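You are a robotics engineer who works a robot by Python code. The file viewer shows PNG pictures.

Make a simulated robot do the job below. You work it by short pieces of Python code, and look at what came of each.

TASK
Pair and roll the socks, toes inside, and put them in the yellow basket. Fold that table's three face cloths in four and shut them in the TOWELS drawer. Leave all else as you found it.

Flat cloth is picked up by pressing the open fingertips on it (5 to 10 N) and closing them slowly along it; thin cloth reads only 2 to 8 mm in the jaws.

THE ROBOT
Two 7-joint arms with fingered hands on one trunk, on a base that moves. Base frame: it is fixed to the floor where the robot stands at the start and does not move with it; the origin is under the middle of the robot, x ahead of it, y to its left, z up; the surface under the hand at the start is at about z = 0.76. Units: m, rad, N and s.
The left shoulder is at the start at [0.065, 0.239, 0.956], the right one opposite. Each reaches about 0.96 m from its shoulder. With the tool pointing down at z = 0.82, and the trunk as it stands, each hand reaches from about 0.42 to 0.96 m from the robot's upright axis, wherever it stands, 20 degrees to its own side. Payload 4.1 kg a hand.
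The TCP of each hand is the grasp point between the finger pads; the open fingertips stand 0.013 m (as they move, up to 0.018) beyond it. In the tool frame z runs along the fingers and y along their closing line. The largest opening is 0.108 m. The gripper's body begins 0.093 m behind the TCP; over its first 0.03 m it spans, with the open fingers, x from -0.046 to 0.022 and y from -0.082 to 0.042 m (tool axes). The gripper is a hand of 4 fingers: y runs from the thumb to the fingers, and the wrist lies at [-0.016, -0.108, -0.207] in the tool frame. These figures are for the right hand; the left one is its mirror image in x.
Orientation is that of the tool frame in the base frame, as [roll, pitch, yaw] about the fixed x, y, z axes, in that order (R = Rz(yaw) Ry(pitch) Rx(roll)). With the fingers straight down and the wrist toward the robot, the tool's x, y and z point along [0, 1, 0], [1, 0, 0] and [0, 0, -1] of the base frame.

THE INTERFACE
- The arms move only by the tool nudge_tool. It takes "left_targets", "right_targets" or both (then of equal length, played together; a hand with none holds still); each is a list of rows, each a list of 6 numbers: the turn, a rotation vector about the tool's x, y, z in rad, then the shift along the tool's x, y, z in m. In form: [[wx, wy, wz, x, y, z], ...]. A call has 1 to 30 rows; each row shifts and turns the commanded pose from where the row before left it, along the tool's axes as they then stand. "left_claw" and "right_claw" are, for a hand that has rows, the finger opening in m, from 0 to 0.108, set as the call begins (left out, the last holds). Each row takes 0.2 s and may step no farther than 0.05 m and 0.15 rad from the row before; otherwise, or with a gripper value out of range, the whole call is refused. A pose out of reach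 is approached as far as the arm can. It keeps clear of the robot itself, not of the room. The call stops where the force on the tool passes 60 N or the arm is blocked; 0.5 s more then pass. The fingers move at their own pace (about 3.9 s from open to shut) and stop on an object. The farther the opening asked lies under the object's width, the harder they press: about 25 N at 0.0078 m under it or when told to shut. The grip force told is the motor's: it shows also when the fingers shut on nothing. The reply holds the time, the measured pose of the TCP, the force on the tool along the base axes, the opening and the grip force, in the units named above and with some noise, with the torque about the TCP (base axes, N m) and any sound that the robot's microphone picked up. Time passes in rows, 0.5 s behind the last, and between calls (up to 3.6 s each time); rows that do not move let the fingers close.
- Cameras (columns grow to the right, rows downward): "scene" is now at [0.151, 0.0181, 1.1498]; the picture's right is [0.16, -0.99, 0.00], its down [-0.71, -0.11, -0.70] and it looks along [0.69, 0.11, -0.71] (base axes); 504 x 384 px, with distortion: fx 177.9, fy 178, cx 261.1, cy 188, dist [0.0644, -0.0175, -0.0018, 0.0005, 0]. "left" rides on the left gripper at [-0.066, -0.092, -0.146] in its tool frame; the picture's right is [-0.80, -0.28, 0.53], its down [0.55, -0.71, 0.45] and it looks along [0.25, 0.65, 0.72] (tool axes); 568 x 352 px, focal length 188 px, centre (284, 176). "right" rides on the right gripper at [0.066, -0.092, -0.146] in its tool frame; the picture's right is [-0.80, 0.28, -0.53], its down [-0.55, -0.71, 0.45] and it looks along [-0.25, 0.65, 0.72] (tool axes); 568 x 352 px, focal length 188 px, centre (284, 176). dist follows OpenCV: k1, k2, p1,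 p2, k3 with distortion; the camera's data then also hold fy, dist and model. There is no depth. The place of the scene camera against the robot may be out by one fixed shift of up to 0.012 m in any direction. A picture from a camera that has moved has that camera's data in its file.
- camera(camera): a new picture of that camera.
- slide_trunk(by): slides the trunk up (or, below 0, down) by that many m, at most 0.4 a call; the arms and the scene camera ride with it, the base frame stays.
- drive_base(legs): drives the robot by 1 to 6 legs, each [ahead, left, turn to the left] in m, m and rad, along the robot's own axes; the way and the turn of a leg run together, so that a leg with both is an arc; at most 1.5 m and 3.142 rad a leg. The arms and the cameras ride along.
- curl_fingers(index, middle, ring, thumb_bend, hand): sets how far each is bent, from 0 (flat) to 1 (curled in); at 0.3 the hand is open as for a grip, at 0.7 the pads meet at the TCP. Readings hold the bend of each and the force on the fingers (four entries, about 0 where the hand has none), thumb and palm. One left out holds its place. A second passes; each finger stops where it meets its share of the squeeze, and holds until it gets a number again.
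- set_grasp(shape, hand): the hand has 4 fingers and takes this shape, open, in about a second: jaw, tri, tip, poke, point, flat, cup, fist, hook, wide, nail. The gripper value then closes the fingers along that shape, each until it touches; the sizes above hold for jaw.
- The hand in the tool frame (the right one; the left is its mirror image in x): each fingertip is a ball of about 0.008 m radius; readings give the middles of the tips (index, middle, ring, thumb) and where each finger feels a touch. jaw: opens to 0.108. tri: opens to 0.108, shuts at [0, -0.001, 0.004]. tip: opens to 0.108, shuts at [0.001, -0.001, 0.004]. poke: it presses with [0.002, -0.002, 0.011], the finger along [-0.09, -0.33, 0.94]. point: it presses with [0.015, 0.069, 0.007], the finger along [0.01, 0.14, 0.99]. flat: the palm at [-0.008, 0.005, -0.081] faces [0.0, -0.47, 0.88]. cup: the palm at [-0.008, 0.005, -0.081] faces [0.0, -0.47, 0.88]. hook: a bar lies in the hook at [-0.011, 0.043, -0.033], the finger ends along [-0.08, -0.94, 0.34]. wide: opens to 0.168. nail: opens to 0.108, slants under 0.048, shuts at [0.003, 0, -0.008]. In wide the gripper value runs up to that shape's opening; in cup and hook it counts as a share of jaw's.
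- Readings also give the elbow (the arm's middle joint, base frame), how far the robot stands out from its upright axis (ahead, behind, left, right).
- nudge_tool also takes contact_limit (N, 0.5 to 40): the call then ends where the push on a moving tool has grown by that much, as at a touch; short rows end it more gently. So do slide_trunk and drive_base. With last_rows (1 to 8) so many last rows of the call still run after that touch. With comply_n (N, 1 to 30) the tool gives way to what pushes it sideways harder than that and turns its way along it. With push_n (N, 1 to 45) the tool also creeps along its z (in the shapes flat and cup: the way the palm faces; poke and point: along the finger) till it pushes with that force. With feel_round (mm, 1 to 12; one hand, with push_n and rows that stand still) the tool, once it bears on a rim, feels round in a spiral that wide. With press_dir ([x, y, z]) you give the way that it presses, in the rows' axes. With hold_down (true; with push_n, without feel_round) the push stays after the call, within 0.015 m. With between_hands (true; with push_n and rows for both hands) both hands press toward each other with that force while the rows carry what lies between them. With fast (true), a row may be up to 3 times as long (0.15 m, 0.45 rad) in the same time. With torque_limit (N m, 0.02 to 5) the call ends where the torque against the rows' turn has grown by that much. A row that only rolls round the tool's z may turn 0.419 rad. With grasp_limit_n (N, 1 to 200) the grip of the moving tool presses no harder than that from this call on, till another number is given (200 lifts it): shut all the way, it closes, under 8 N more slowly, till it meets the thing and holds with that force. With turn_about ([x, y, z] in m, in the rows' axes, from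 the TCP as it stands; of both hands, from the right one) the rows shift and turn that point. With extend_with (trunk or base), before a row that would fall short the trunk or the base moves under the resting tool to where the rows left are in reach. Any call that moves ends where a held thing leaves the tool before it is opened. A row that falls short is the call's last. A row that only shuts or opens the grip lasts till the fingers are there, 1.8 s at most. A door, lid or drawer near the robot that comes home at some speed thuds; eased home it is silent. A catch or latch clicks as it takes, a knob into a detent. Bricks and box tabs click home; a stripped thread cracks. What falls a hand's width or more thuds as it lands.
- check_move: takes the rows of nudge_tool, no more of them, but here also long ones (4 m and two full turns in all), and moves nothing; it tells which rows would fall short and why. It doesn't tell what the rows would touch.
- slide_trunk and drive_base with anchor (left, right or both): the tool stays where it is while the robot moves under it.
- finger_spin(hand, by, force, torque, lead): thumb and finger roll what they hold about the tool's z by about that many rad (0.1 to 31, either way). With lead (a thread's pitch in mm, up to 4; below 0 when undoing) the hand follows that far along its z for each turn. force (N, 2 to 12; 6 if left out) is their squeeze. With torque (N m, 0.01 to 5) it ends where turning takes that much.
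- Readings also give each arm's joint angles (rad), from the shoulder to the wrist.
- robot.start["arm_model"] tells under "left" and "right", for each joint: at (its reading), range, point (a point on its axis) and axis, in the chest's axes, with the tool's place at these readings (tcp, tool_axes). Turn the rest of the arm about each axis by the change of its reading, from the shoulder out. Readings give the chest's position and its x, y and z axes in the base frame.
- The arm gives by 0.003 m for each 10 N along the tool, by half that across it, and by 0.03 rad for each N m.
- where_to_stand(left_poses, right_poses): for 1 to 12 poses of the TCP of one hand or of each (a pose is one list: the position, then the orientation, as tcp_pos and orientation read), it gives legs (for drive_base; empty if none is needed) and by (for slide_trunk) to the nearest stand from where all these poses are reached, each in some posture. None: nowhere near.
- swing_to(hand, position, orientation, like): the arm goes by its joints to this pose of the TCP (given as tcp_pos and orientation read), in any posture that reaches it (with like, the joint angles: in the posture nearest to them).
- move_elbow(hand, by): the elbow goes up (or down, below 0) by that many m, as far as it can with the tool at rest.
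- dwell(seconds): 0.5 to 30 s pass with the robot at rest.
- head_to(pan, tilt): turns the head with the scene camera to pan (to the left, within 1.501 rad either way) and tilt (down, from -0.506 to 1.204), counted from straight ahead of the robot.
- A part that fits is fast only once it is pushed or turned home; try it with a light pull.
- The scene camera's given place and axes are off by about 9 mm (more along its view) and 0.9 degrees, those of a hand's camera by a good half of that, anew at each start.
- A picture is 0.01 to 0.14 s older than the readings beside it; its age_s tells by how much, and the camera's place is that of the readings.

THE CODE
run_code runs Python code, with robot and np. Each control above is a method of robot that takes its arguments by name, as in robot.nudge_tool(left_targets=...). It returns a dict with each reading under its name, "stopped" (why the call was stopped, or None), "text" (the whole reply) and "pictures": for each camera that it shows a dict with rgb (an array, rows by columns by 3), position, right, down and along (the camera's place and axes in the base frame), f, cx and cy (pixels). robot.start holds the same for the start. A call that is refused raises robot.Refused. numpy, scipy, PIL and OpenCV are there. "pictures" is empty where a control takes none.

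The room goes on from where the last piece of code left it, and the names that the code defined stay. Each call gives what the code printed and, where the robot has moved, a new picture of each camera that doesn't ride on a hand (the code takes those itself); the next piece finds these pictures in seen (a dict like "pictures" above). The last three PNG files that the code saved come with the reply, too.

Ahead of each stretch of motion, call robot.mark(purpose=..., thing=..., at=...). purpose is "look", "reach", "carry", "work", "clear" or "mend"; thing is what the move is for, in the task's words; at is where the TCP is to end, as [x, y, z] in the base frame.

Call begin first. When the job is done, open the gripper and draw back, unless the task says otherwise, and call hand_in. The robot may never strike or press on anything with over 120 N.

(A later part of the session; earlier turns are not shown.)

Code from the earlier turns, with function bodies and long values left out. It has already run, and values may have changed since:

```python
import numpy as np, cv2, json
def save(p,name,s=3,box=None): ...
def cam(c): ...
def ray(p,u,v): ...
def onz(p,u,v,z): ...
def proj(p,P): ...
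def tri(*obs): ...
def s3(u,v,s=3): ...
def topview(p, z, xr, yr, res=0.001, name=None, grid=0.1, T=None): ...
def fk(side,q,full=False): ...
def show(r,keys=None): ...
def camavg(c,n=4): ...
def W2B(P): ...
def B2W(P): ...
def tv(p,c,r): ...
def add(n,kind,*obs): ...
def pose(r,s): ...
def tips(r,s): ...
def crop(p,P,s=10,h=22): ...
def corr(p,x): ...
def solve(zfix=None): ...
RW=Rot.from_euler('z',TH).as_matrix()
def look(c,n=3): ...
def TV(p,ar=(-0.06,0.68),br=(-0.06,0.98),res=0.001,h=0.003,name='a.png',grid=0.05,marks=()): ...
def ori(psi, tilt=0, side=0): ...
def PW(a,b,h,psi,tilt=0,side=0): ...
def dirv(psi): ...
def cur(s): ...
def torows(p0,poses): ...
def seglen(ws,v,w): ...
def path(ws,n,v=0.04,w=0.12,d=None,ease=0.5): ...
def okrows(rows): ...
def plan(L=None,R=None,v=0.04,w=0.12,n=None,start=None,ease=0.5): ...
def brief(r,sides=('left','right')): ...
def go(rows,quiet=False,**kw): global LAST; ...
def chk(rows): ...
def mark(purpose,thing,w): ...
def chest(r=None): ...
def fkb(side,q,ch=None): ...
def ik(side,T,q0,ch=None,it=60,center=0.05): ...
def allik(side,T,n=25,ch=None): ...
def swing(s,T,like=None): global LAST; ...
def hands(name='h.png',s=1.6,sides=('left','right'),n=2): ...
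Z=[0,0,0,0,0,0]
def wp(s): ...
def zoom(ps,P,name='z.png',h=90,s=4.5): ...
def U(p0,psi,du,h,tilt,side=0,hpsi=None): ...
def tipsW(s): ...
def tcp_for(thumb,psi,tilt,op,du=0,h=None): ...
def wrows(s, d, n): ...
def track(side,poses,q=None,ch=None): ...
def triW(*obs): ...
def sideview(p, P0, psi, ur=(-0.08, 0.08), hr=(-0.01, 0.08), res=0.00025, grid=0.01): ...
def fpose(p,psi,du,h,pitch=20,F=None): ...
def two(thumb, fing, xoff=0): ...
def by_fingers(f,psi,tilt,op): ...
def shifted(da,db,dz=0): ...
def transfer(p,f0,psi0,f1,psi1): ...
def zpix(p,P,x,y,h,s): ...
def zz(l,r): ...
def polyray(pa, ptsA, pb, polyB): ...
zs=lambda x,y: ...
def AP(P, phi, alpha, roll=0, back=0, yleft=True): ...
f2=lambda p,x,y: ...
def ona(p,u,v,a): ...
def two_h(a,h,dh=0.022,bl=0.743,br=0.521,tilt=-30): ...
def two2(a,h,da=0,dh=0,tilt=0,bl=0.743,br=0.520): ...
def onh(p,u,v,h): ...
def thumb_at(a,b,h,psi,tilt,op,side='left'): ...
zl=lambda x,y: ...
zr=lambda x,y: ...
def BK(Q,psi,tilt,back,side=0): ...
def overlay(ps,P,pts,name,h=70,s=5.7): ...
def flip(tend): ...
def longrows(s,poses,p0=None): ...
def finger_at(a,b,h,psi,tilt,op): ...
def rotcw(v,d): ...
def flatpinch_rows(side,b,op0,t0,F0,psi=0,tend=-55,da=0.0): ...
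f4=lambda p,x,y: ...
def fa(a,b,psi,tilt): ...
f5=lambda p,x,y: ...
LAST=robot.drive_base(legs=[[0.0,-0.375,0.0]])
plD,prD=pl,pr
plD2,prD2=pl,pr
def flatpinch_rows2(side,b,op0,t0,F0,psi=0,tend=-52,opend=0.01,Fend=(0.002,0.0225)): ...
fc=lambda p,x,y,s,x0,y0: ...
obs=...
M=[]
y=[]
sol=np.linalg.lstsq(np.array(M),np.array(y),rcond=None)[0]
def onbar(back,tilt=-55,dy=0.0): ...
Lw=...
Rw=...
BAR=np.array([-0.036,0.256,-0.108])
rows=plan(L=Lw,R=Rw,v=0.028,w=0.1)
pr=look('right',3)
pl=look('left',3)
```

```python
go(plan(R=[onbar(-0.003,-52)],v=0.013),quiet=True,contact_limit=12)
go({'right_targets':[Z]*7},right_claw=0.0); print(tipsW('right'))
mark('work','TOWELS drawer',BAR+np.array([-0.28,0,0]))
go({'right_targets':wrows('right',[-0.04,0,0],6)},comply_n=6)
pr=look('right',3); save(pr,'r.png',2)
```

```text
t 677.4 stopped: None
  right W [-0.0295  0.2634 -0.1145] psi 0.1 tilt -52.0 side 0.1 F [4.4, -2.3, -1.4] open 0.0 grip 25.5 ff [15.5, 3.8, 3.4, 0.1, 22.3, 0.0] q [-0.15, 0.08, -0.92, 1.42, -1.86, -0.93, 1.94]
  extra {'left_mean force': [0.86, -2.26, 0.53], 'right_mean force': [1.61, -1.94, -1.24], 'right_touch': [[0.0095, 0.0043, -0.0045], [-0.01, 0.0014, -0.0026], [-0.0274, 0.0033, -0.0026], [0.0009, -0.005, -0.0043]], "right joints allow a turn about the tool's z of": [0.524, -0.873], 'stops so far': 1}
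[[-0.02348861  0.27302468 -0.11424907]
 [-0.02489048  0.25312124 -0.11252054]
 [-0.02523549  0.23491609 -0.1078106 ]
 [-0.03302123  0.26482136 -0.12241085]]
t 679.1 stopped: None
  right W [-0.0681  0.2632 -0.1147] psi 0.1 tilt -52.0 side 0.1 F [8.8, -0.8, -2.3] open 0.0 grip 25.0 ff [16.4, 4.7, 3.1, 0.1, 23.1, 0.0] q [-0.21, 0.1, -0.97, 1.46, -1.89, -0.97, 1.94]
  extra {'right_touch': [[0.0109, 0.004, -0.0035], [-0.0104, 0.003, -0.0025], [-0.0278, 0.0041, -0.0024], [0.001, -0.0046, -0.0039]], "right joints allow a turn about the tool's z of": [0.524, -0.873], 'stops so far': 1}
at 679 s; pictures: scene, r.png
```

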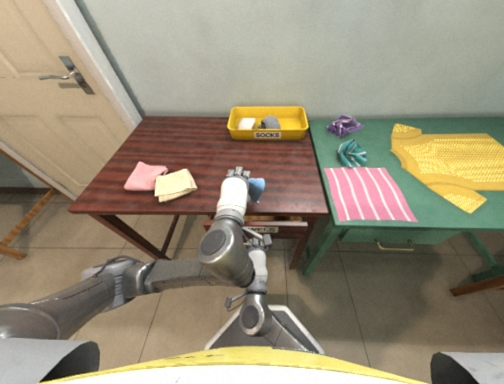

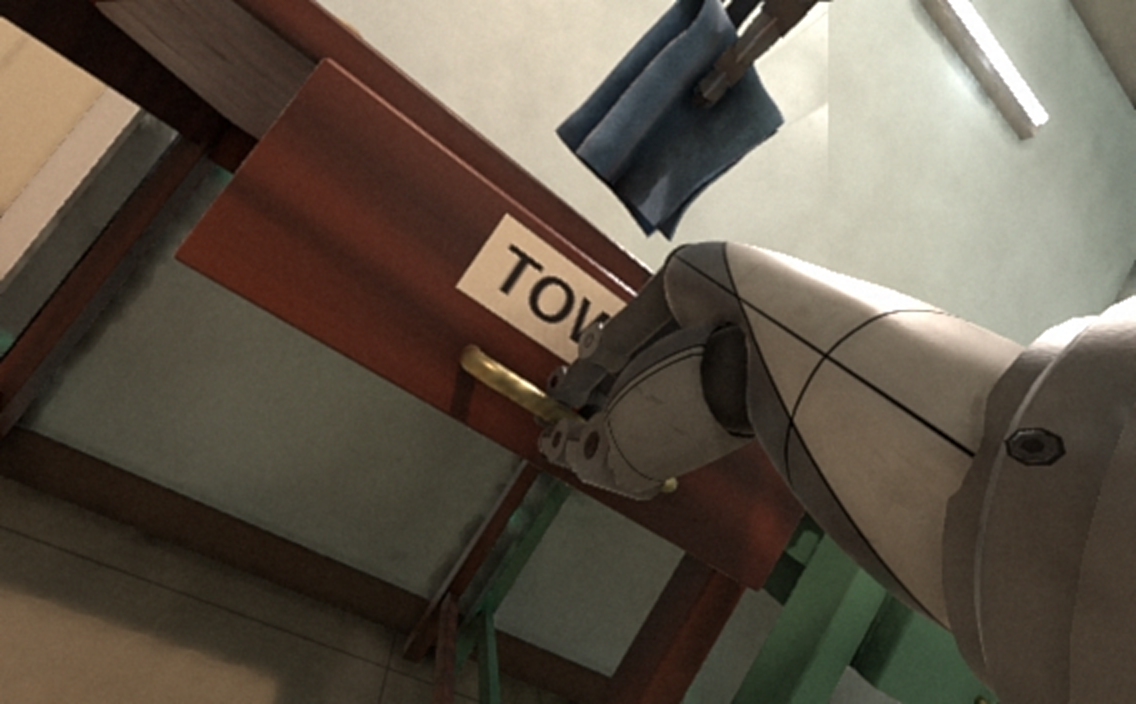

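```python
LAST=robot.drive_base(legs=[[-0.24,0,0]],contact_limit=10); brief(LAST)
c,A=chest(); print(B2W(c))
pr=look('right',3); pl=look('left',3); ps=look('scene',3)
save(pl,'l.png',2); save(ps,'s.png',4,(130,100,400,300)); save(pr,'r.png',2)
```

```text
t 685.2 stopped: None
  left W [-0.2377  0.2858  0.1264] psi 0.1 tilt -41.8 side -0.2 F [1.0, -2.9, 0.9] open 0.0174 grip 10.8 ff [0.0, 0.1, 0.0, 0.1, 0.1, 0.0] q [0.4, 0.46, -1.25, 2.34, -0.84, -1.66, 1.21]
  right W [-0.307   0.2632 -0.1147] psi -0.0 tilt -52.0 side 0.1 F [8.6, -0.1, -2.4] open 0.0 grip 25.7 ff [16.3, 4.7, 3.4, 0.1, 23.2, 0.0] q [-0.21, 0.1, -0.97, 1.46, -1.89, -0.97, 1.94]
  extra {'right_touch': [[0.0096, 0.0034, -0.0044], [-0.0101, 0.0022, -0.0012], [-0.0281, 0.0045, -0.0034], [0.0009, -0.0053, -0.0036]], 'stops so far': 1}
[-0.71634011  0.22557285  0.3772    ]
at 685 s; pictures: scene, l.png, s.png, r.png
```

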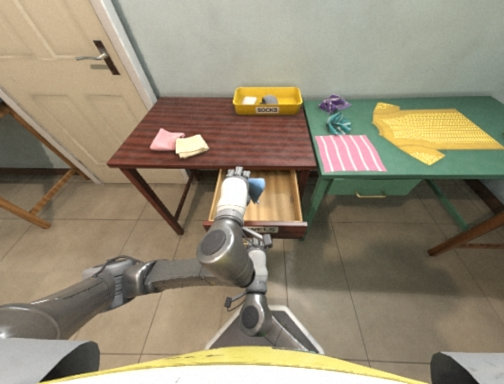

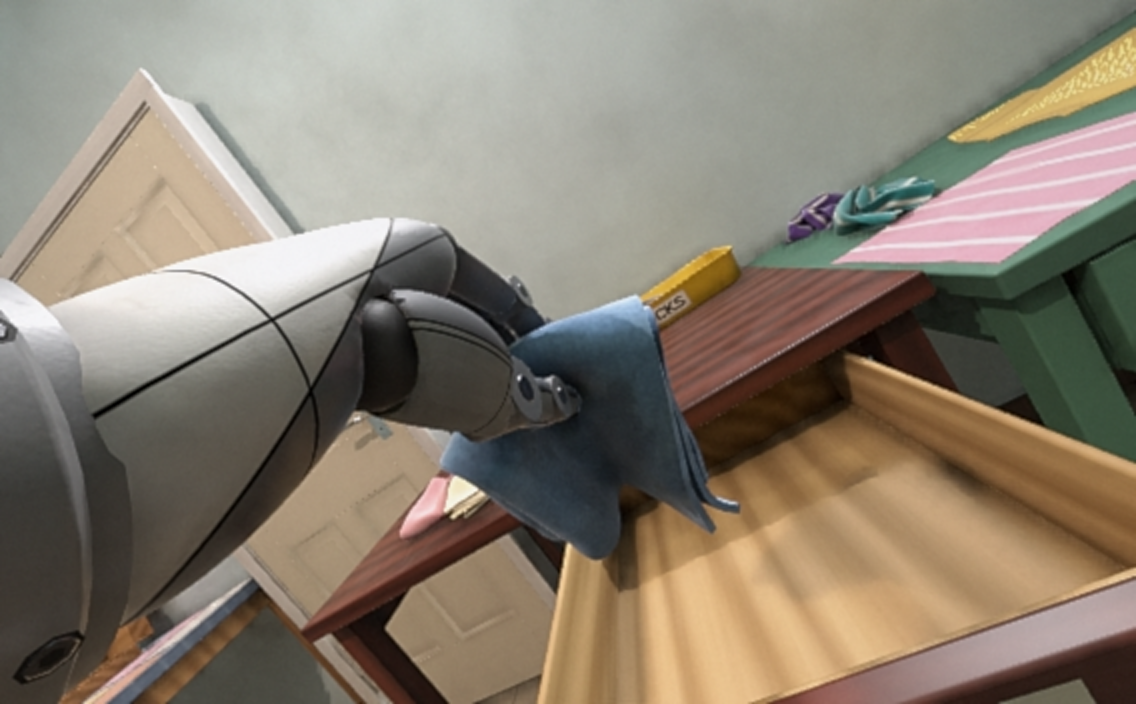

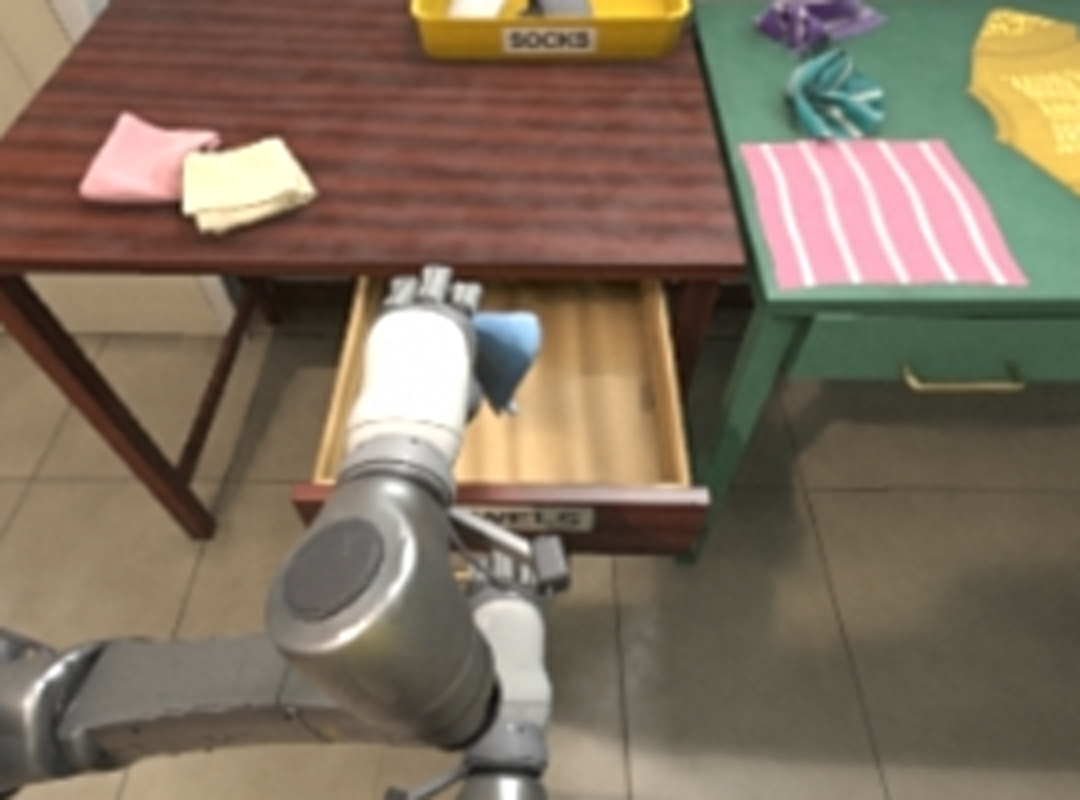

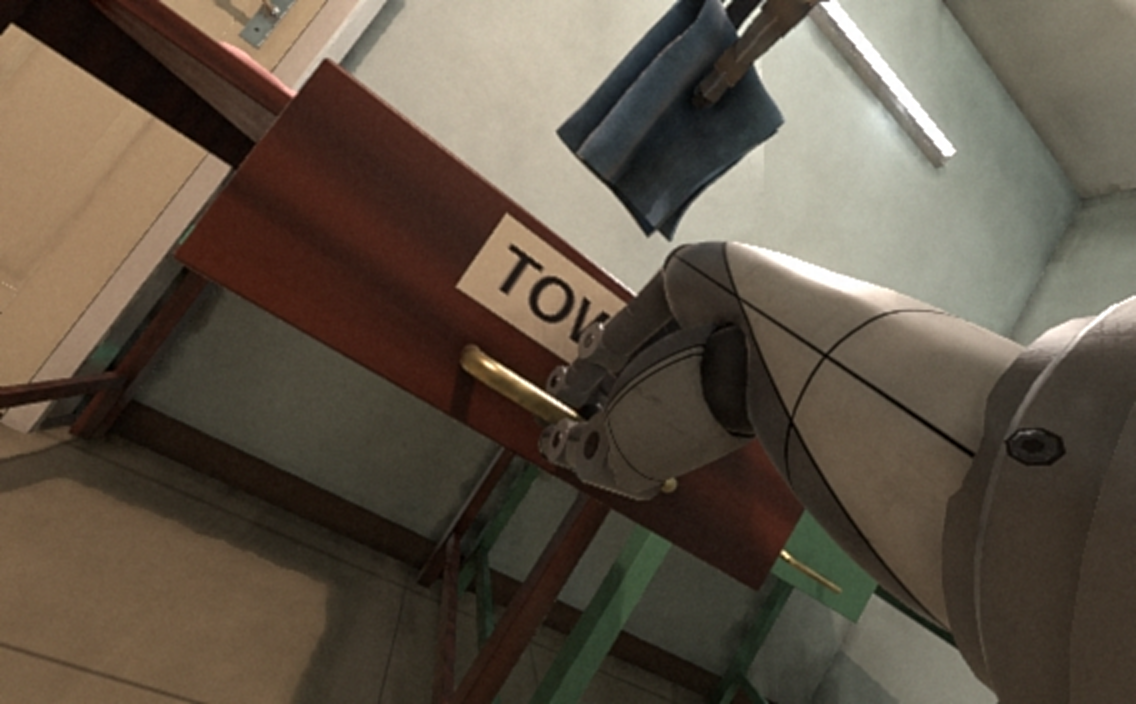

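```python
pl=look('left',6); ps=look('scene',6)
fs=lambda x,y: fc(ps,x,y,4,130,100)
def linefit(obs,ax):
    keep=[i for i in range(3) if i!=ax]; M=[];y=[]
    for p,u,v in obs:
        o,d=ray(p,u,v); o=B2W(o)[keep]; d=(RW.T@d)[keep]; n=np.array([-d[1],d[0]]); n/=np.linalg.norm(n); M.append(n); y.append(n@o)
    s=np.linalg.lstsq(np.array(M),np.array(y),rcond=None)[0]; return s.round(4),(np.array(M)@s-y).round(4)
print('right wall top outer',linefit([f2(pl,900,372),f2(pl,1100,446),fs(662,290),fs(690,480)],0))
for hh in (-0.125,-0.135,-0.145):
    print(hh,'floor/right wall',onh(*f2(pl,848,399),hh),onh(*f2(pl,1130,558),hh),'scene',onh(*fs(642,290),hh),onh(*fs(662,480),hh),'left floor',onh(*f2(pl,622,530),hh),onh(*f2(pl,614,700),hh),'back',onh(*f2(pl,720,470),hh))
for hh in (-0.04,-0.05,-0.06):
    print(hh,'right top',onh(*f2(pl,900,372),hh),onh(*fs(690,480),hh),'left top',onh(*f2(pl,566,548),hh),onh(*fs(314,480),hh))
print('front top inner',onh(*fs(600,487),-0.033),onh(*fs(708,490),-0.033),onh(*fs(295,487),-0.033))
save(pl,'l.png',4,(260,150,568,352)); save(ps,'s.png',8,(195,155,320,245))
```

```text
right wall top outer (array([ 0.0877, -0.036 ]), array([-0.0011,  0.001 , -0.0009,  0.001 ]))
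-0.125 floor/right wall [ 0.075   0.0926 -0.125 ] [-0.1831  0.0871 -0.125 ] scene [ 0.0752  0.0942 -0.125 ] [-0.2014  0.0955 -0.125 ] left floor [ 0.0494  0.4205 -0.125 ] [-0.1544  0.4295 -0.125 ] back [ 0.0674  0.2674 -0.125 ]
-0.135 floor/right wall [ 0.091   0.0881 -0.135 ] [-0.1758  0.0825 -0.135 ] scene [ 0.0847  0.0923 -0.135 ] [-0.1959  0.0936 -0.135 ] left floor [ 0.0646  0.4272 -0.135 ] [-0.1461  0.4365 -0.135 ] back [ 0.0832  0.2689 -0.135 ]
-0.145 floor/right wall [ 0.1071  0.0837 -0.145 ] [-0.1685  0.0778 -0.145 ] scene [ 0.0943  0.0904 -0.145 ] [-0.1905  0.0917 -0.145 ] left floor [ 0.0798  0.4339 -0.145 ] [-0.1378  0.4435 -0.145 ] back [ 0.099   0.2704 -0.145 ]
-0.04 right top [-0.0619  0.0863 -0.04  ] [-0.2473  0.0857 -0.04  ] left top [-0.0631  0.4342 -0.04  ] [-0.2517  0.4345 -0.04  ]
-0.05 right top [-0.0459  0.0798 -0.05  ] [-0.2418  0.0834 -0.05  ] left top [-0.0471  0.4442 -0.05  ] [-0.2463  0.4381 -0.05  ]
-0.06 right top [-0.0298  0.0733 -0.06  ] [-0.2363  0.0811 -0.06  ] left top [-0.0311  0.4543 -0.06  ] [-0.2409  0.4417 -0.06  ]
front top inner [-0.2596  0.1695 -0.033 ] [-0.2609  0.0725 -0.033 ] [-0.2627  0.4477 -0.033 ]
at 685 s; pictures: l.png, s.png
```

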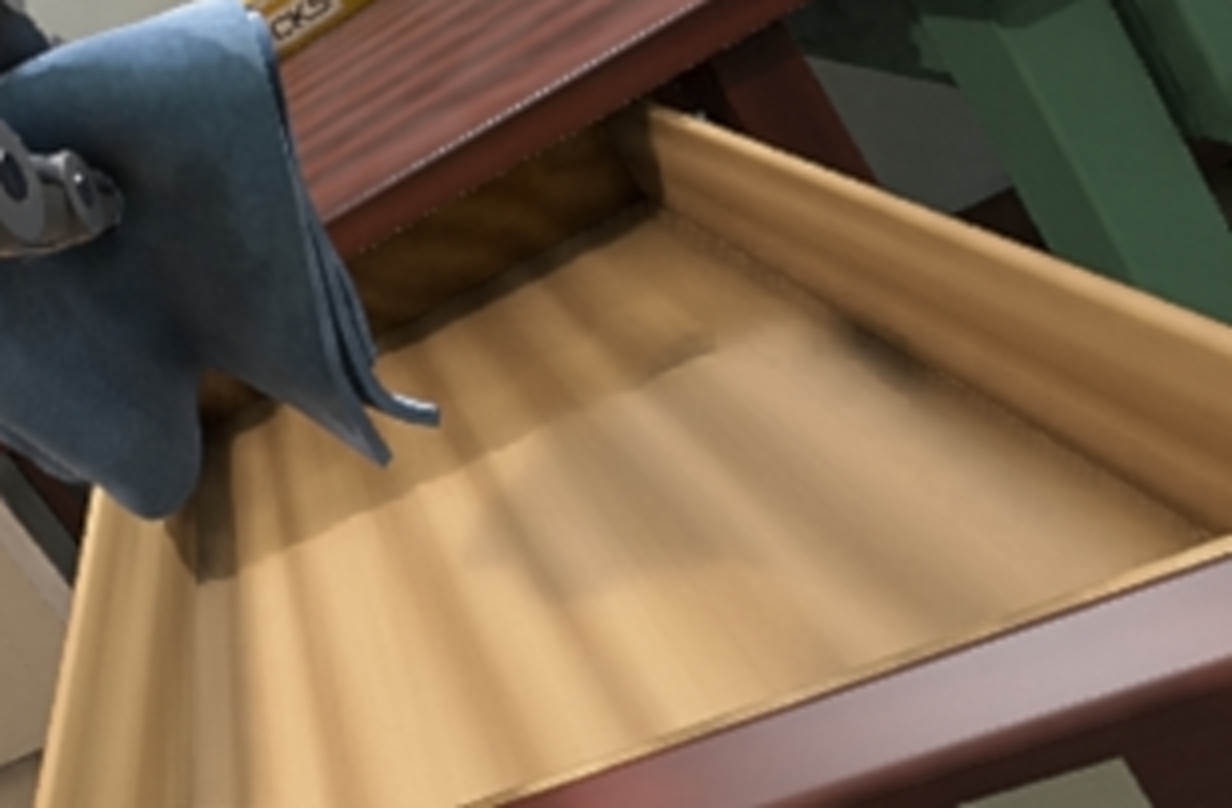

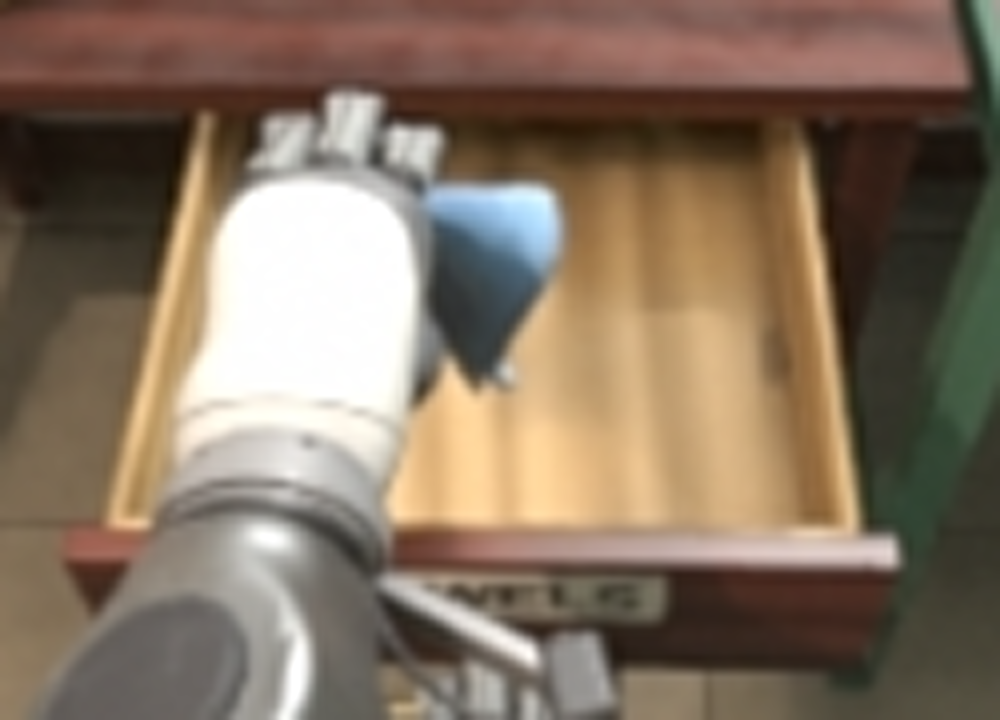

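```python
mark('clear','TOWELS drawer',[-0.345,0.26,-0.085])
go({'right_targets':[Z]*5},right_claw=0.036)
Rw=[PW(-0.345,0.262,-0.087,0,-52),PW(-0.36,0.17,-0.04,5,-47),PW(-0.31,0.04,0.04,20,-33),PW(-0.19,-0.03,0.085,38,-16),PW(-0.09,-0.04,0.085,48,-8)]
Lw=[PW(-0.225,0.283,0.126,0,-42),PW(-0.19,0.265,0.12,0,-42),PW(-0.14,0.225,0.10,0,-41),PW(-0.09,0.185,0.06,0,-40),PW(-0.07,0.17,0.02,0,-38)]
rows=plan(L=Lw,R=Rw,v=0.03,w=0.1); chk(rows)
track('right',Rw); track('left',Lw+[PW(-0.04,0.165,-0.015,0,-36),PW(-0.115,0.165,-0.1,0,-18),PW(-0.045,0.165,-0.108,0,-22)])
```

```text
t 689.2 stopped: None
  right W [-0.3051  0.2633 -0.1179] psi -0.0 tilt -52.1 side 0.1 F [-1.6, -1.2, -1.8] open 0.0354 grip 0.1 ff [0.1, 0.1, 0.1, 0.0, 0.0, 0.0] q [-0.2, 0.1, -0.97, 1.44, -1.89, -0.97, 1.96]
  extra {'left_mean force': [1.37, -2.69, 0.75], 'right_mean force': [-1.19, -1.46, -1.65], "right joints allow a turn about the tool's z of": [0.524, -0.873], 'stops so far': 1}
19 rows: every row is in reach
left fingertips at the last pose, as now bent (base frame): [[0.587, 0.287, 0.814], [0.59, 0.306, 0.814], [0.587, 0.324, 0.815], [0.568, 0.295, 0.803]]
right fingertips at the last pose, as now bent (base frame): [[0.522, 0.119, 0.866], [0.533, 0.104, 0.867], [0.544, 0.091, 0.871], [0.488, 0.079, 0.861]]
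   [-0.345  0.262 -0.087] [-0.12  0.2  -1.22  1.57 -1.68 -1.21  1.81] err 0.000 elbow [-0.69 -0.06 -0.  ]
   [-0.36  0.17 -0.04] [-0.21  0.49 -1.16  1.97 -1.52 -1.05  1.66] err 0.000 elbow [-0.72 -0.17  0.03]
   [-0.31  0.04  0.04] [-0.07  1.06 -0.98  2.42 -0.77 -0.83  1.43] err 0.000 elbow [-0.66 -0.34  0.17]
   [-0.19  -0.03   0.085] [ 0.7   1.49 -1.28  2.28  0.19 -0.38  1.15] err 0.000 elbow [-0.52 -0.38  0.36]
   [-0.09  -0.04   0.085] [ 1.14  1.34 -1.47  2.    1.28 -0.4   0.21] err 0.000 elbow [-0.43 -0.34  0.4 ]
   [-0.225  0.283  0.126] [ 0.07  0.18 -0.91  2.28 -0.9  -1.27  0.85] err 0.000 elbow [-0.6  0.5 -0. ]
   [-0.19   0.265  0.12 ] [ 0.14  0.14 -0.87  2.17 -0.87 -1.24  0.87] err 0.000 elbow [-0.58  0.49  0.  ]
   [-0.14   0.225  0.1  ] [ 0.28  0.12 -0.89  1.97 -0.83 -1.25  1.  ] err 0.000 elbow [-0.52  0.48  0.02]
   [-0.09   0.185  0.06 ] [ 0.42  0.11 -0.94  1.71 -0.8  -1.21  1.2 ] err 0.000 elbow [-0.47  0.47  0.04]
   [-0.07  0.17  0.02] [ 0.48  0.11 -0.98  1.55 -0.77 -1.18  1.33] err 0.000 elbow [-0.45  0.46  0.04]
   [-0.04   0.165 -0.015] [ 0.55  0.11 -1.01  1.39 -0.73 -1.12  1.43] err 0.000 elbow [-0.43  0.46  0.06]
   [-0.115  0.165 -0.1  ] [ 0.45  0.1  -1.06  1.47 -0.48 -1.23  1.32] err 0.000 elbow [-0.46  0.46  0.04]
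   [-0.045  0.165 -0.108] [ 0.59  0.1  -1.08  1.23 -0.47 -1.08  1.46] err 0.000 elbow [-0.42  0.45  0.07]
at 689 s; pictures: scene
```

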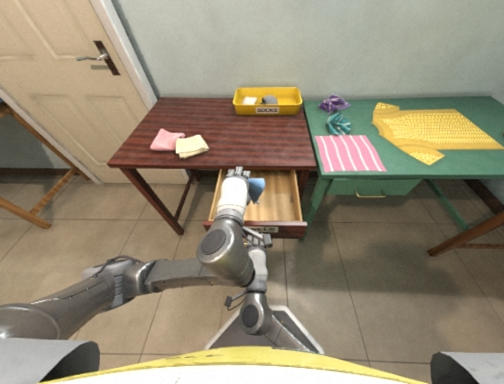

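```python
mark('carry','blue face cloth',[-0.05,0.165,-0.105])
go(rows,right_claw=0.06)
print(B2W(LAST['right_elbow']),B2W(LAST['left_elbow']))
pr=look('right',3); pl=look('left',3); ps=look('scene',3)
save(pl,'l.png',2); save(pr,'r.png',2)
```

```text
t 694.3 stopped: None
  left W [-0.0702  0.1703  0.0198] psi 0.0 tilt -38.2 side 0.2 F [1.4, -2.2, 0.7] open 0.0165 grip 11.4 ff [0.0, 0.0, 0.0, 0.1, 0.1, 0.0] q [0.61, 0.22, -1.16, 1.59, -0.67, -1.32, 1.48]
  right W [-0.0918 -0.0398  0.0882] psi 48.0 tilt -8.3 side 0.0 F [-0.2, -1.0, 0.4] open 0.0603 grip 0.0 ff [0.0, 0.1, 0.0, 0.0, 0.0, 0.0] q [1.16, 1.36, -1.49, 2.03, 1.25, -0.38, 0.24]
  extra {"left joints allow a turn about the tool's z of": [2.443, -0.873], "right joints allow a turn about the tool's z of": [0.0, 0.0], 'stops so far': 1}
[-0.4342403  -0.34046492  0.404     ] [-0.40927856  0.49481821  0.073     ]
at 694 s; pictures: scene, l.png, r.png
```

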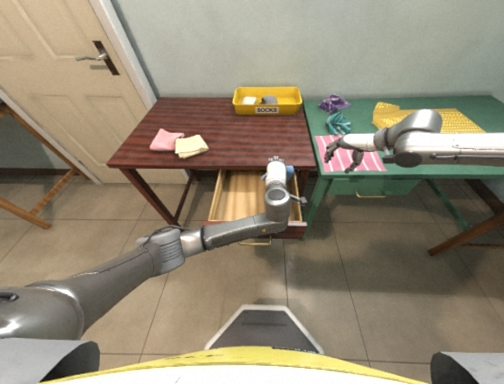

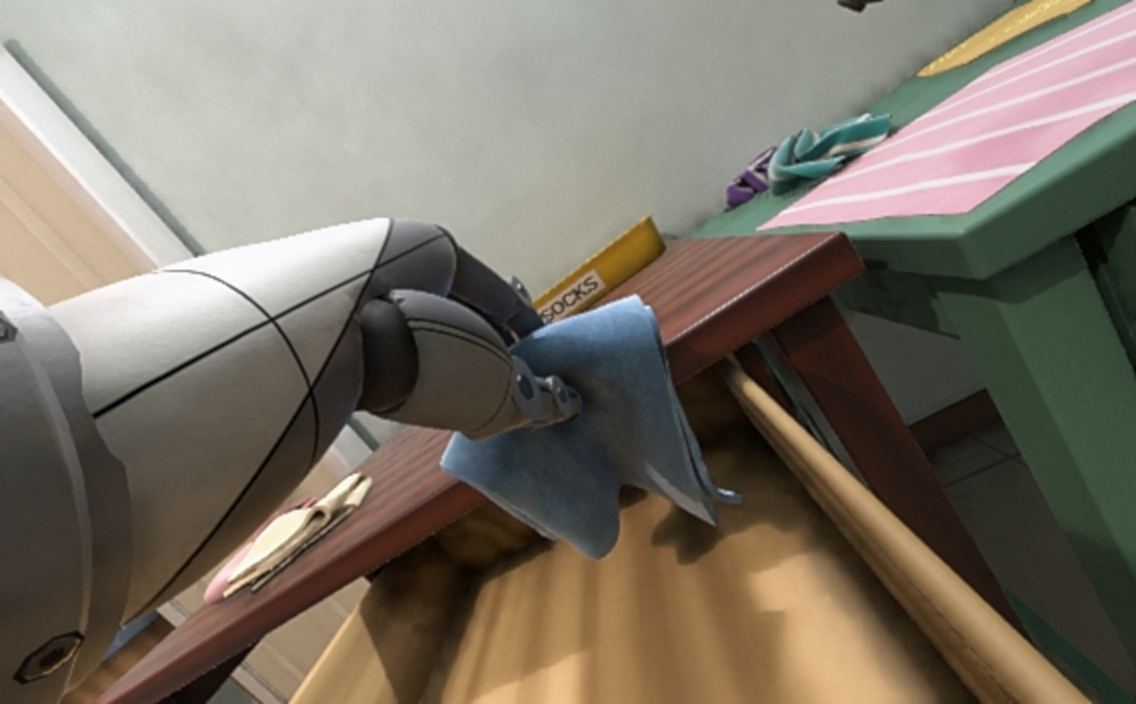

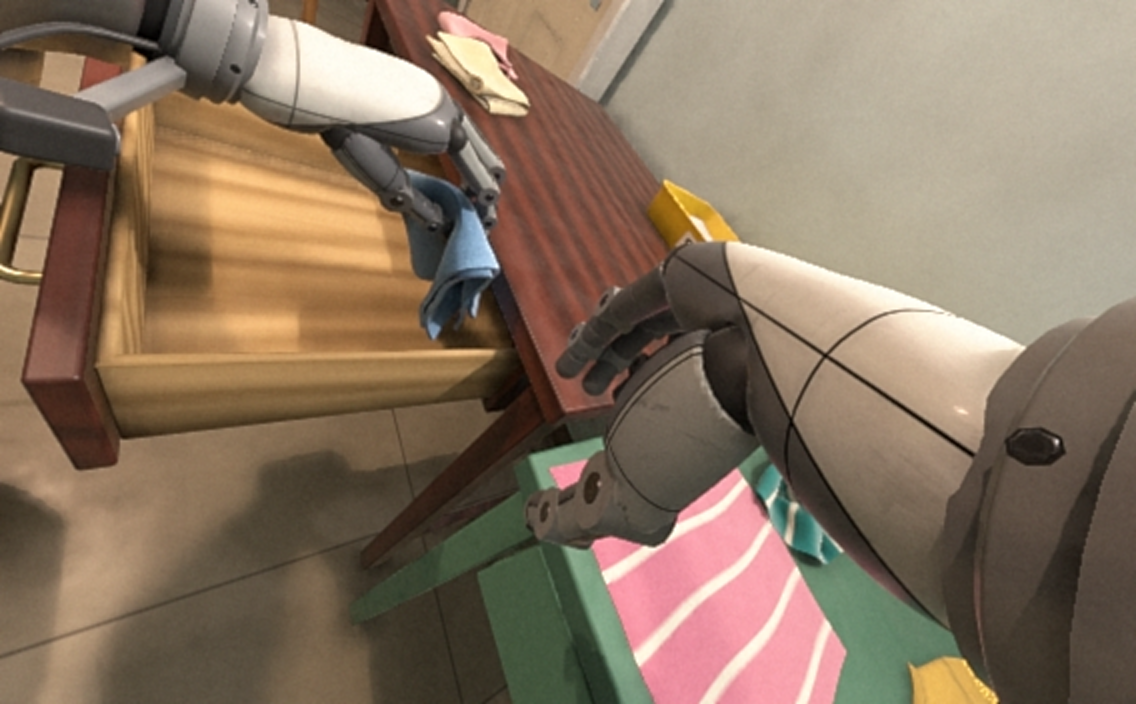

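```python
print('right lower corner',triW(f2(pl,716,526),f2(pr,434,339)))
print('left lower corner',triW(f2(pl,598,558),f2(pr,418,275)))
print('right top',triW(f2(pl,640,296),f2(pr,490,268)))
print('left top',triW(f2(pl,443,468),f2(pr,408,172)))
print('floor line right',linefit([f2(pl,757,437),f2(pl,960,690),fs(642,290),fs(662,480)],0))
print('floor line left',linefit([f2(pl,470,580),f2(pl,437,700),f2(pr,160,128),f2(pr,330,175)],0))
print('floor line front',[onh(*f2(pr,148,250),hh) for hh in (-0.115,-0.125,-0.135)], 'front wall top',onh(*f2(pr,132,250),-0.04))
zoom([pl,pr],[-0.06,0.17,-0.02],'z.png',h=70,s=5)
```

```text
right lower corner (array([-0.0384,  0.1462, -0.0992]), [0.0034, 0.0034])
left lower corner (array([-0.0491,  0.2121, -0.0734]), [0.0032, 0.0032])
right top (array([-0.0571,  0.1088,  0.0441]), [0.0003, 0.0003])
left top (array([-0.093 ,  0.2157,  0.0369]), [0.0012, 0.0012])
floor line right (array([ 0.0977, -0.1012]), array([-0.0011,  0.0012,  0.0005, -0.0006]))
floor line left (array([ 0.3651, -0.0915]), array([-0.0022,  0.0072, -0.0036, -0.0014]))
floor line front [array([-0.2483,  0.2402, -0.115 ]), array([-0.2493,  0.2497, -0.125 ]), array([-0.2504,  0.2593, -0.135 ])] front wall top [-0.2467  0.1667 -0.04  ]
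at 694 s; pictures: z.png
```

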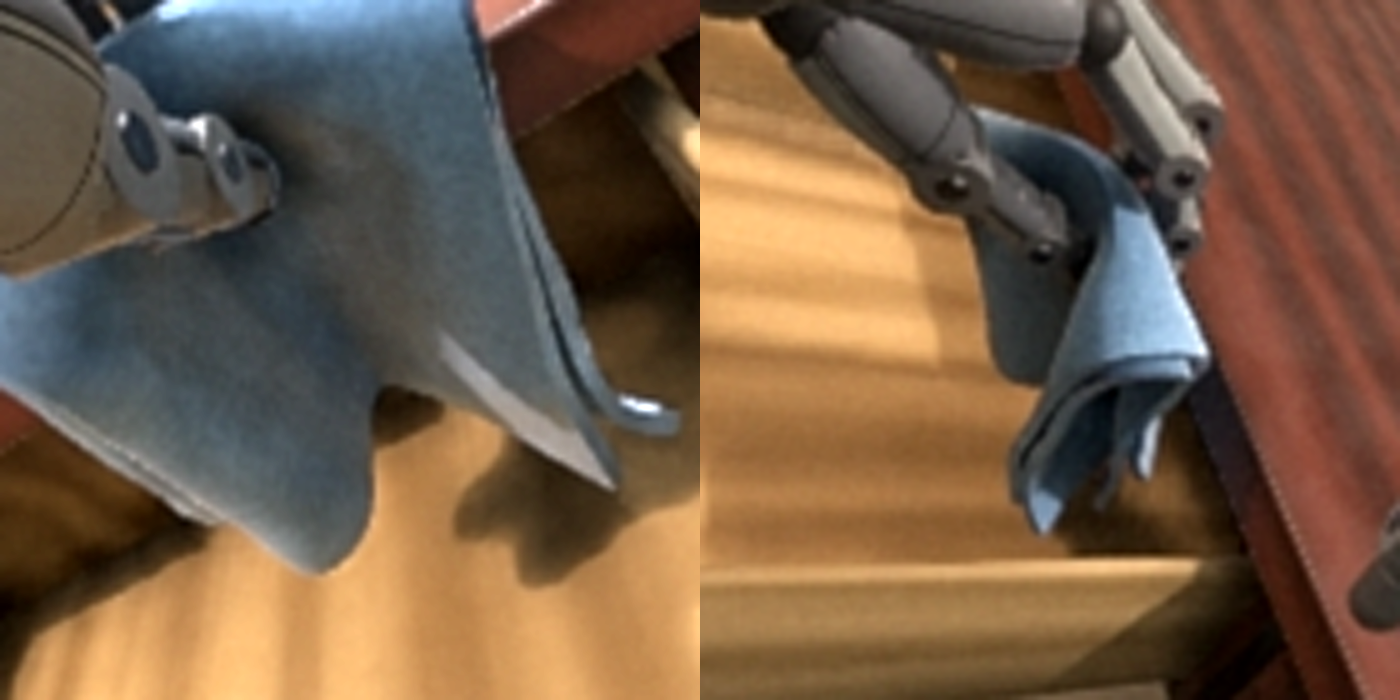

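```python
def onb(p,u,v,b):
    o,d=ray(p,u,v); o=B2W(o); d=RW.T@d; return (o+d*(b-o[1])/d[1]).round(3)
print('side bottom',onb(*f2(pr,200,429),0.086),onb(*f2(pr,450,400),0.086),'top',onb(*f2(pr,200,364),0.086),'front bottom',onb(*f2(pr,116,464),0.069))
b=0.168
Lw=[PW(-0.05,b,0.002,0,-38),PW(-0.056,b,-0.018,0,-36),PW(-0.085,b,-0.045,0,-30),PW(-0.107,b,-0.073,0,-21),PW(-0.115,b,-0.093,0,-15)]
rows=plan(L=Lw,v=0.009,w=0.05); chk(rows)
go(rows,contact_limit=9)
pr=look('right',3); pl=look('left',3)
save(pl,'l.png',2); save(pr,'r.png',4,(30,20,300,220))
```

```text
side bottom [-0.22   0.086 -0.135] [-0.026  0.086 -0.134] top [-0.218  0.086 -0.045] front bottom [-0.259  0.069 -0.137]
17 rows: every row is in reach
left fingertips at the last pose, as now bent (base frame): [[0.546, 0.292, 0.69], [0.549, 0.31, 0.69], [0.547, 0.328, 0.693], [0.524, 0.3, 0.687]]
t 700.7 stopped: None
  left W [-0.1146  0.168  -0.0931] psi 0.1 tilt -14.8 side 0.1 F [-0.2, -2.9, 0.8] open 0.0162 grip 11.3 ff [0.0, 0.0, 0.0, 0.0, 0.0, 0.1] q [0.54, 0.17, -1.14, 1.54, -0.33, -1.33, 1.37]
  extra {"left joints allow a turn about the tool's z of": [1.92, -0.698], 'stops so far': 1}
at 701 s; pictures: scene, l.png, r.png
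```

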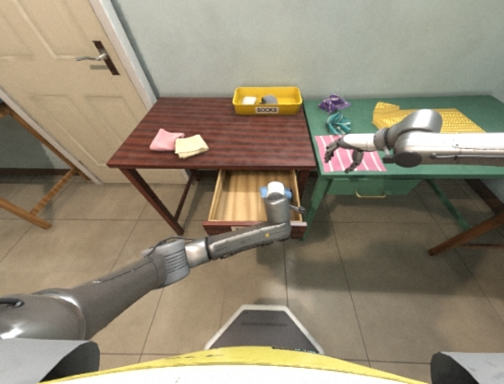

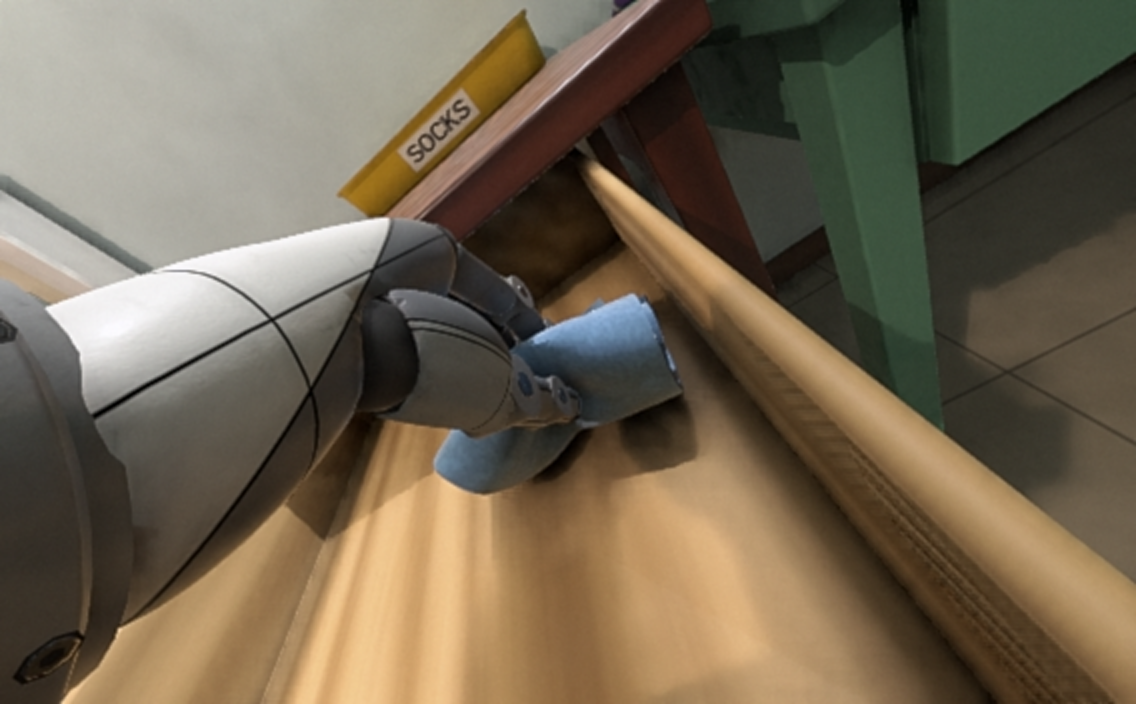

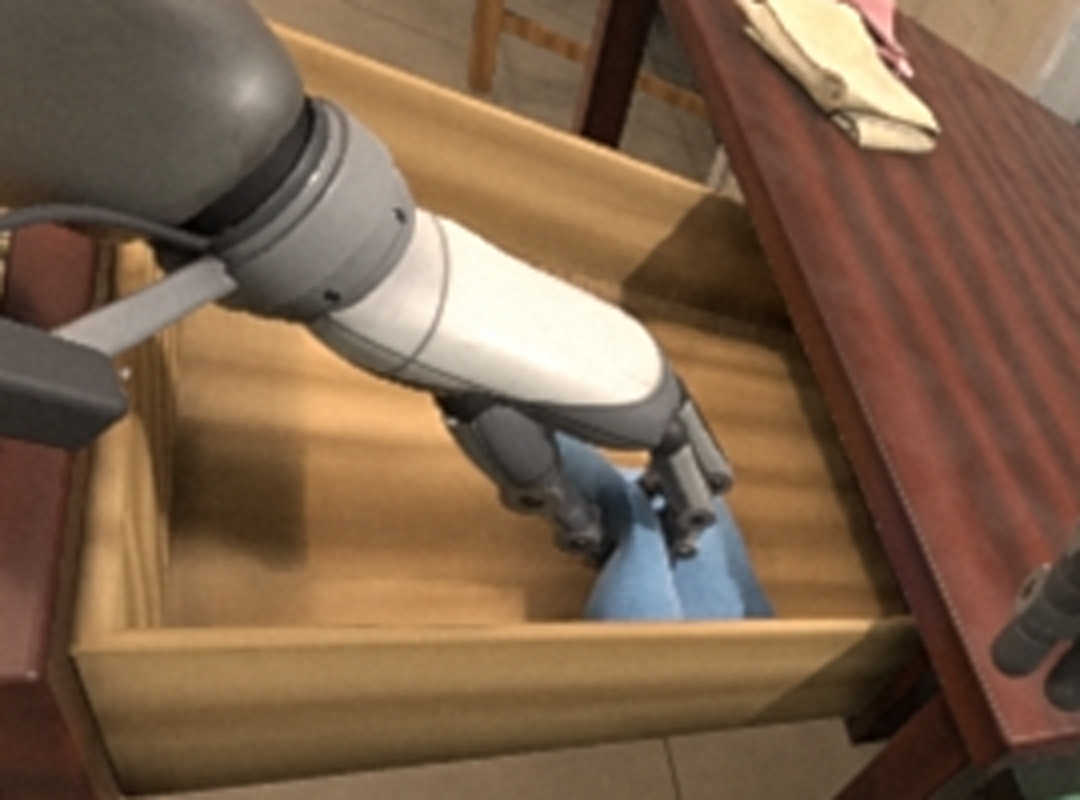

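```python
f4r=lambda x,y: fc(pr,x,y,4,30,20)
print('ends',onh(*f4r(770,610),-0.112),onh(*f4r(720,492),-0.112))
print('back corner',triW(f2(pl,624,241),f2(plD3,848,399)) if 'plD3' in globals() else [onh(*f2(pl,624,241),hh) for hh in (-0.12,-0.125)])
print('floor lines',[ (onh(*f2(pl,940,655),hh),onh(*f2(pl,290,630),hh)) for hh in (-0.12,-0.125,-0.13)])
Lw=[PW(-0.10,0.167,-0.103,0,-18),PW(-0.054,0.165,-0.107,0,-24)]
rows=plan(L=Lw,v=0.009,w=0.05); chk(rows)
go(rows,contact_limit=9)
pr=look('right',3); pl=look('left',3)
save(pl,'l.png',2); save(pr,'r.png',4,(30,20,300,220))
```

```text
ends [-0.0239  0.1439 -0.112 ] [-0.0316  0.2286 -0.112 ]
back corner [array([ 0.0598,  0.0939, -0.12  ]), array([ 0.0707,  0.0935, -0.125 ])]
floor lines [(array([-0.2205,  0.0959, -0.12  ]), array([-0.1161,  0.4116, -0.12  ])), (array([-0.2198,  0.0956, -0.125 ]), array([-0.1117,  0.4227, -0.125 ])), (array([-0.2192,  0.0953, -0.13  ]), array([-0.1072,  0.4339, -0.13  ]))]
8 rows: every row is in reach
left fingertips at the last pose, as now bent (base frame): [[0.603, 0.279, 0.681], [0.607, 0.297, 0.681], [0.605, 0.314, 0.683], [0.582, 0.288, 0.673]]
t 704.1 stopped: stopped in row 7 (left hand): the arm was blocked (forearm on something outside); the commanded pose is now the measured one
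  left W [-0.0796  0.1603 -0.0891] psi -0.4 tilt -22.1 side -0.7 F [-0.5, -2.3, -0.1] open 0.0162 grip 11.4 ff [0.1, 0.0, 0.0, 0.1, 0.1, 0.0] q [0.56, 0.15, -1.14, 1.42, -0.46, -1.21, 1.46]
  extra {"left joints allow a turn about the tool's z of": [4.014, -0.698], 'the left forearm leant on something, up to 65 N': '', 'hardest press of base, trunk or arm so far': '65 N', 'stops so far': 2, 'stopped in row 7 (left hand)': 'the arm was blocked (forearm on something outside); the commanded pose is now the measured one'}
at 704 s; hardest press of base, trunk or arm so far: 65 N; pictures: scene, l.png, r.png
```

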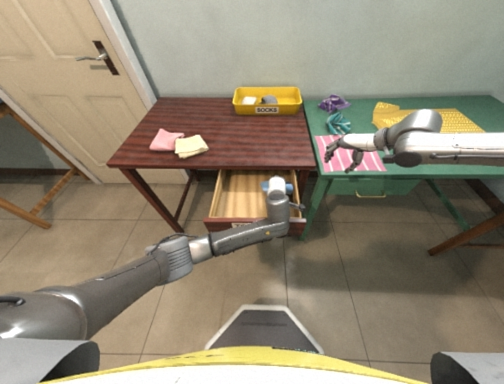

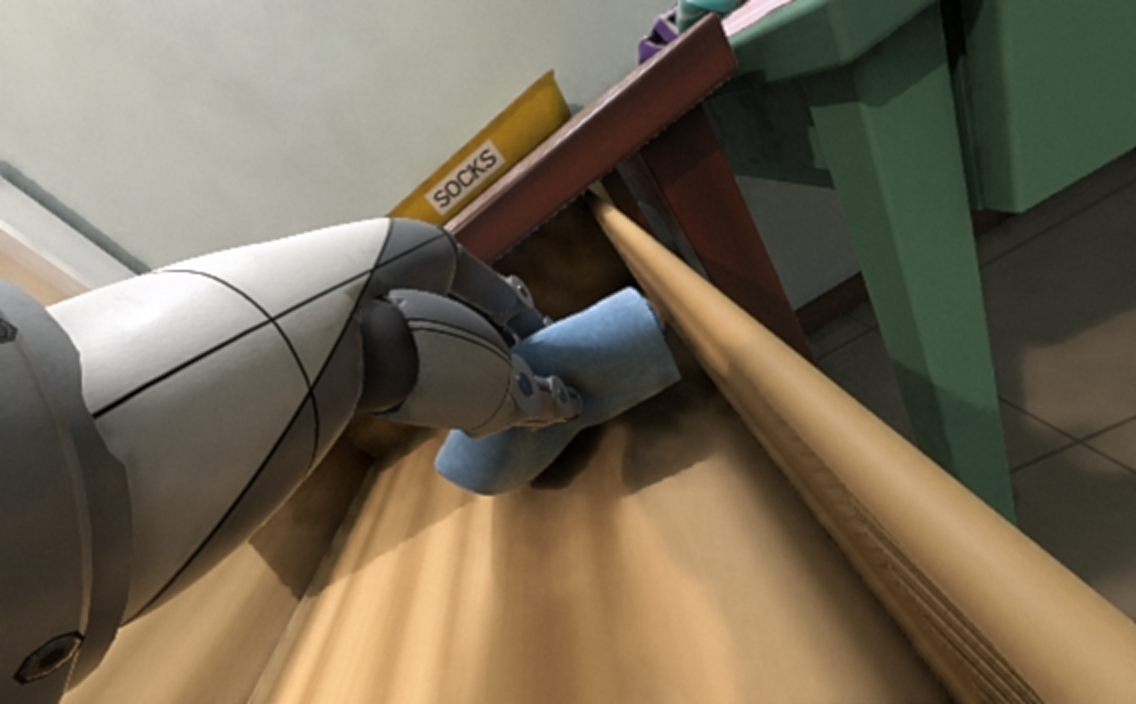

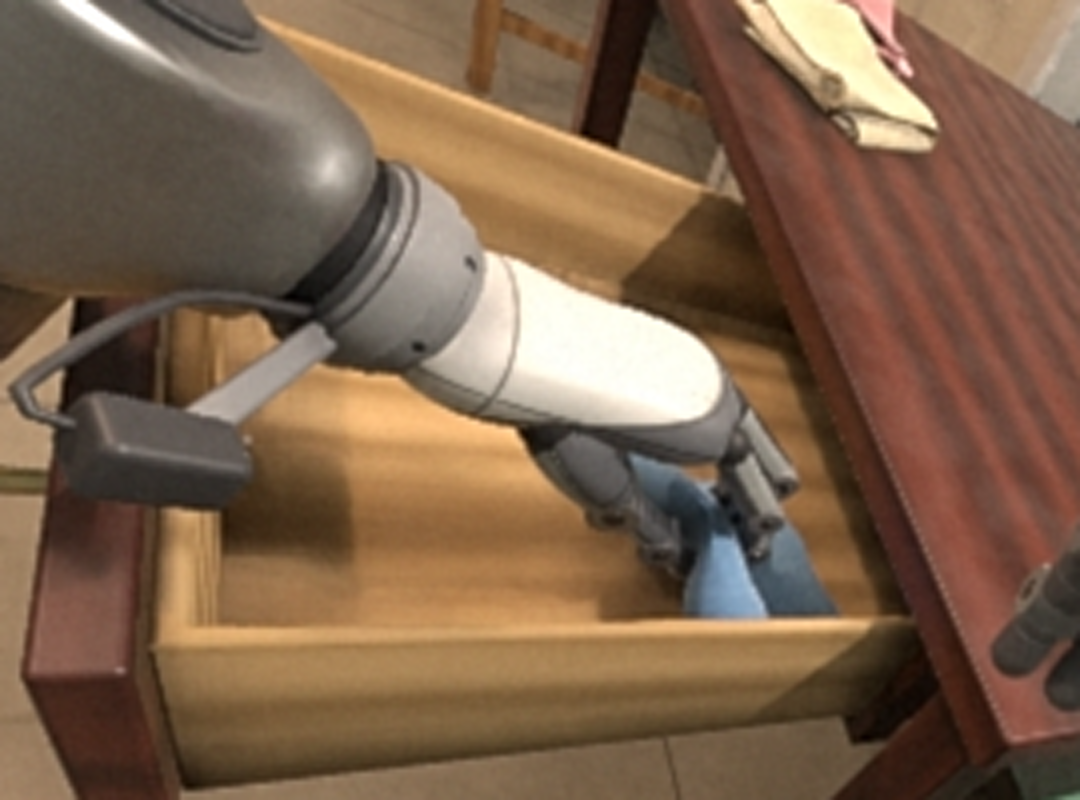

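```python
print(robot.start['arm_model']['left'])
print(B2W(LAST['left_elbow']), LAST['left_joint angles'])
ps=look('scene',4); save(ps,'s.png',6,(150,150,330,290)); save(pr,'r.png',2)
```

```text
{'at': [-0.24016, 1.38143, 0.7854, 2.30453, 1.45578, -1.55055, 0.53983], 'range': [[-1.15192, 2.96706], [-0.40143, 2.56563], [-2.56563, 2.56563], [0.03491, 2.51327], [-2.86234, 2.86234], [-2.00713, 2.00713], [-3.00197, 3.00197]], 'point': [[0.0668, 0.1636, 0.0009], [0.0616, 0.237, 0.0016], [0.0488, 0.3494, -0.0183], [0.0453, 0.6176, -0.0485], [0.1336, 0.5899, 0.0115], [0.316, 0.5298, 0.1448], [0.3493, 0.5299, 0.101]], 'axis': [[0.001, -0.9547, -0.2975], [0.9721, 0.0708, -0.2238], [0.1112, -0.9785, 0.1736], [0.5412, -0.0869, -0.8364], [-0.6935, 0.5164, -0.5024], [-0.4103, -0.8563, -0.3138], [-0.6061, -0.001, 0.7954]], 'slides': [False, False, False, False, False, False, False], 'tcp': [0.4253, 0.514, -0.0617], 'tool_axes': [[0.0017, 1.0, 0.0026], [1.0, -0.0017, 0.0054], [0.0054, 0.0026, -1.0]]}
[-0.42589182  0.47270918  0.06      ] [0.565, 0.154, -1.143, 1.415, -0.456, -1.206, 1.457]
at 704 s; hardest press of base, trunk or arm so far: 65 N; pictures: s.png, r.png
```

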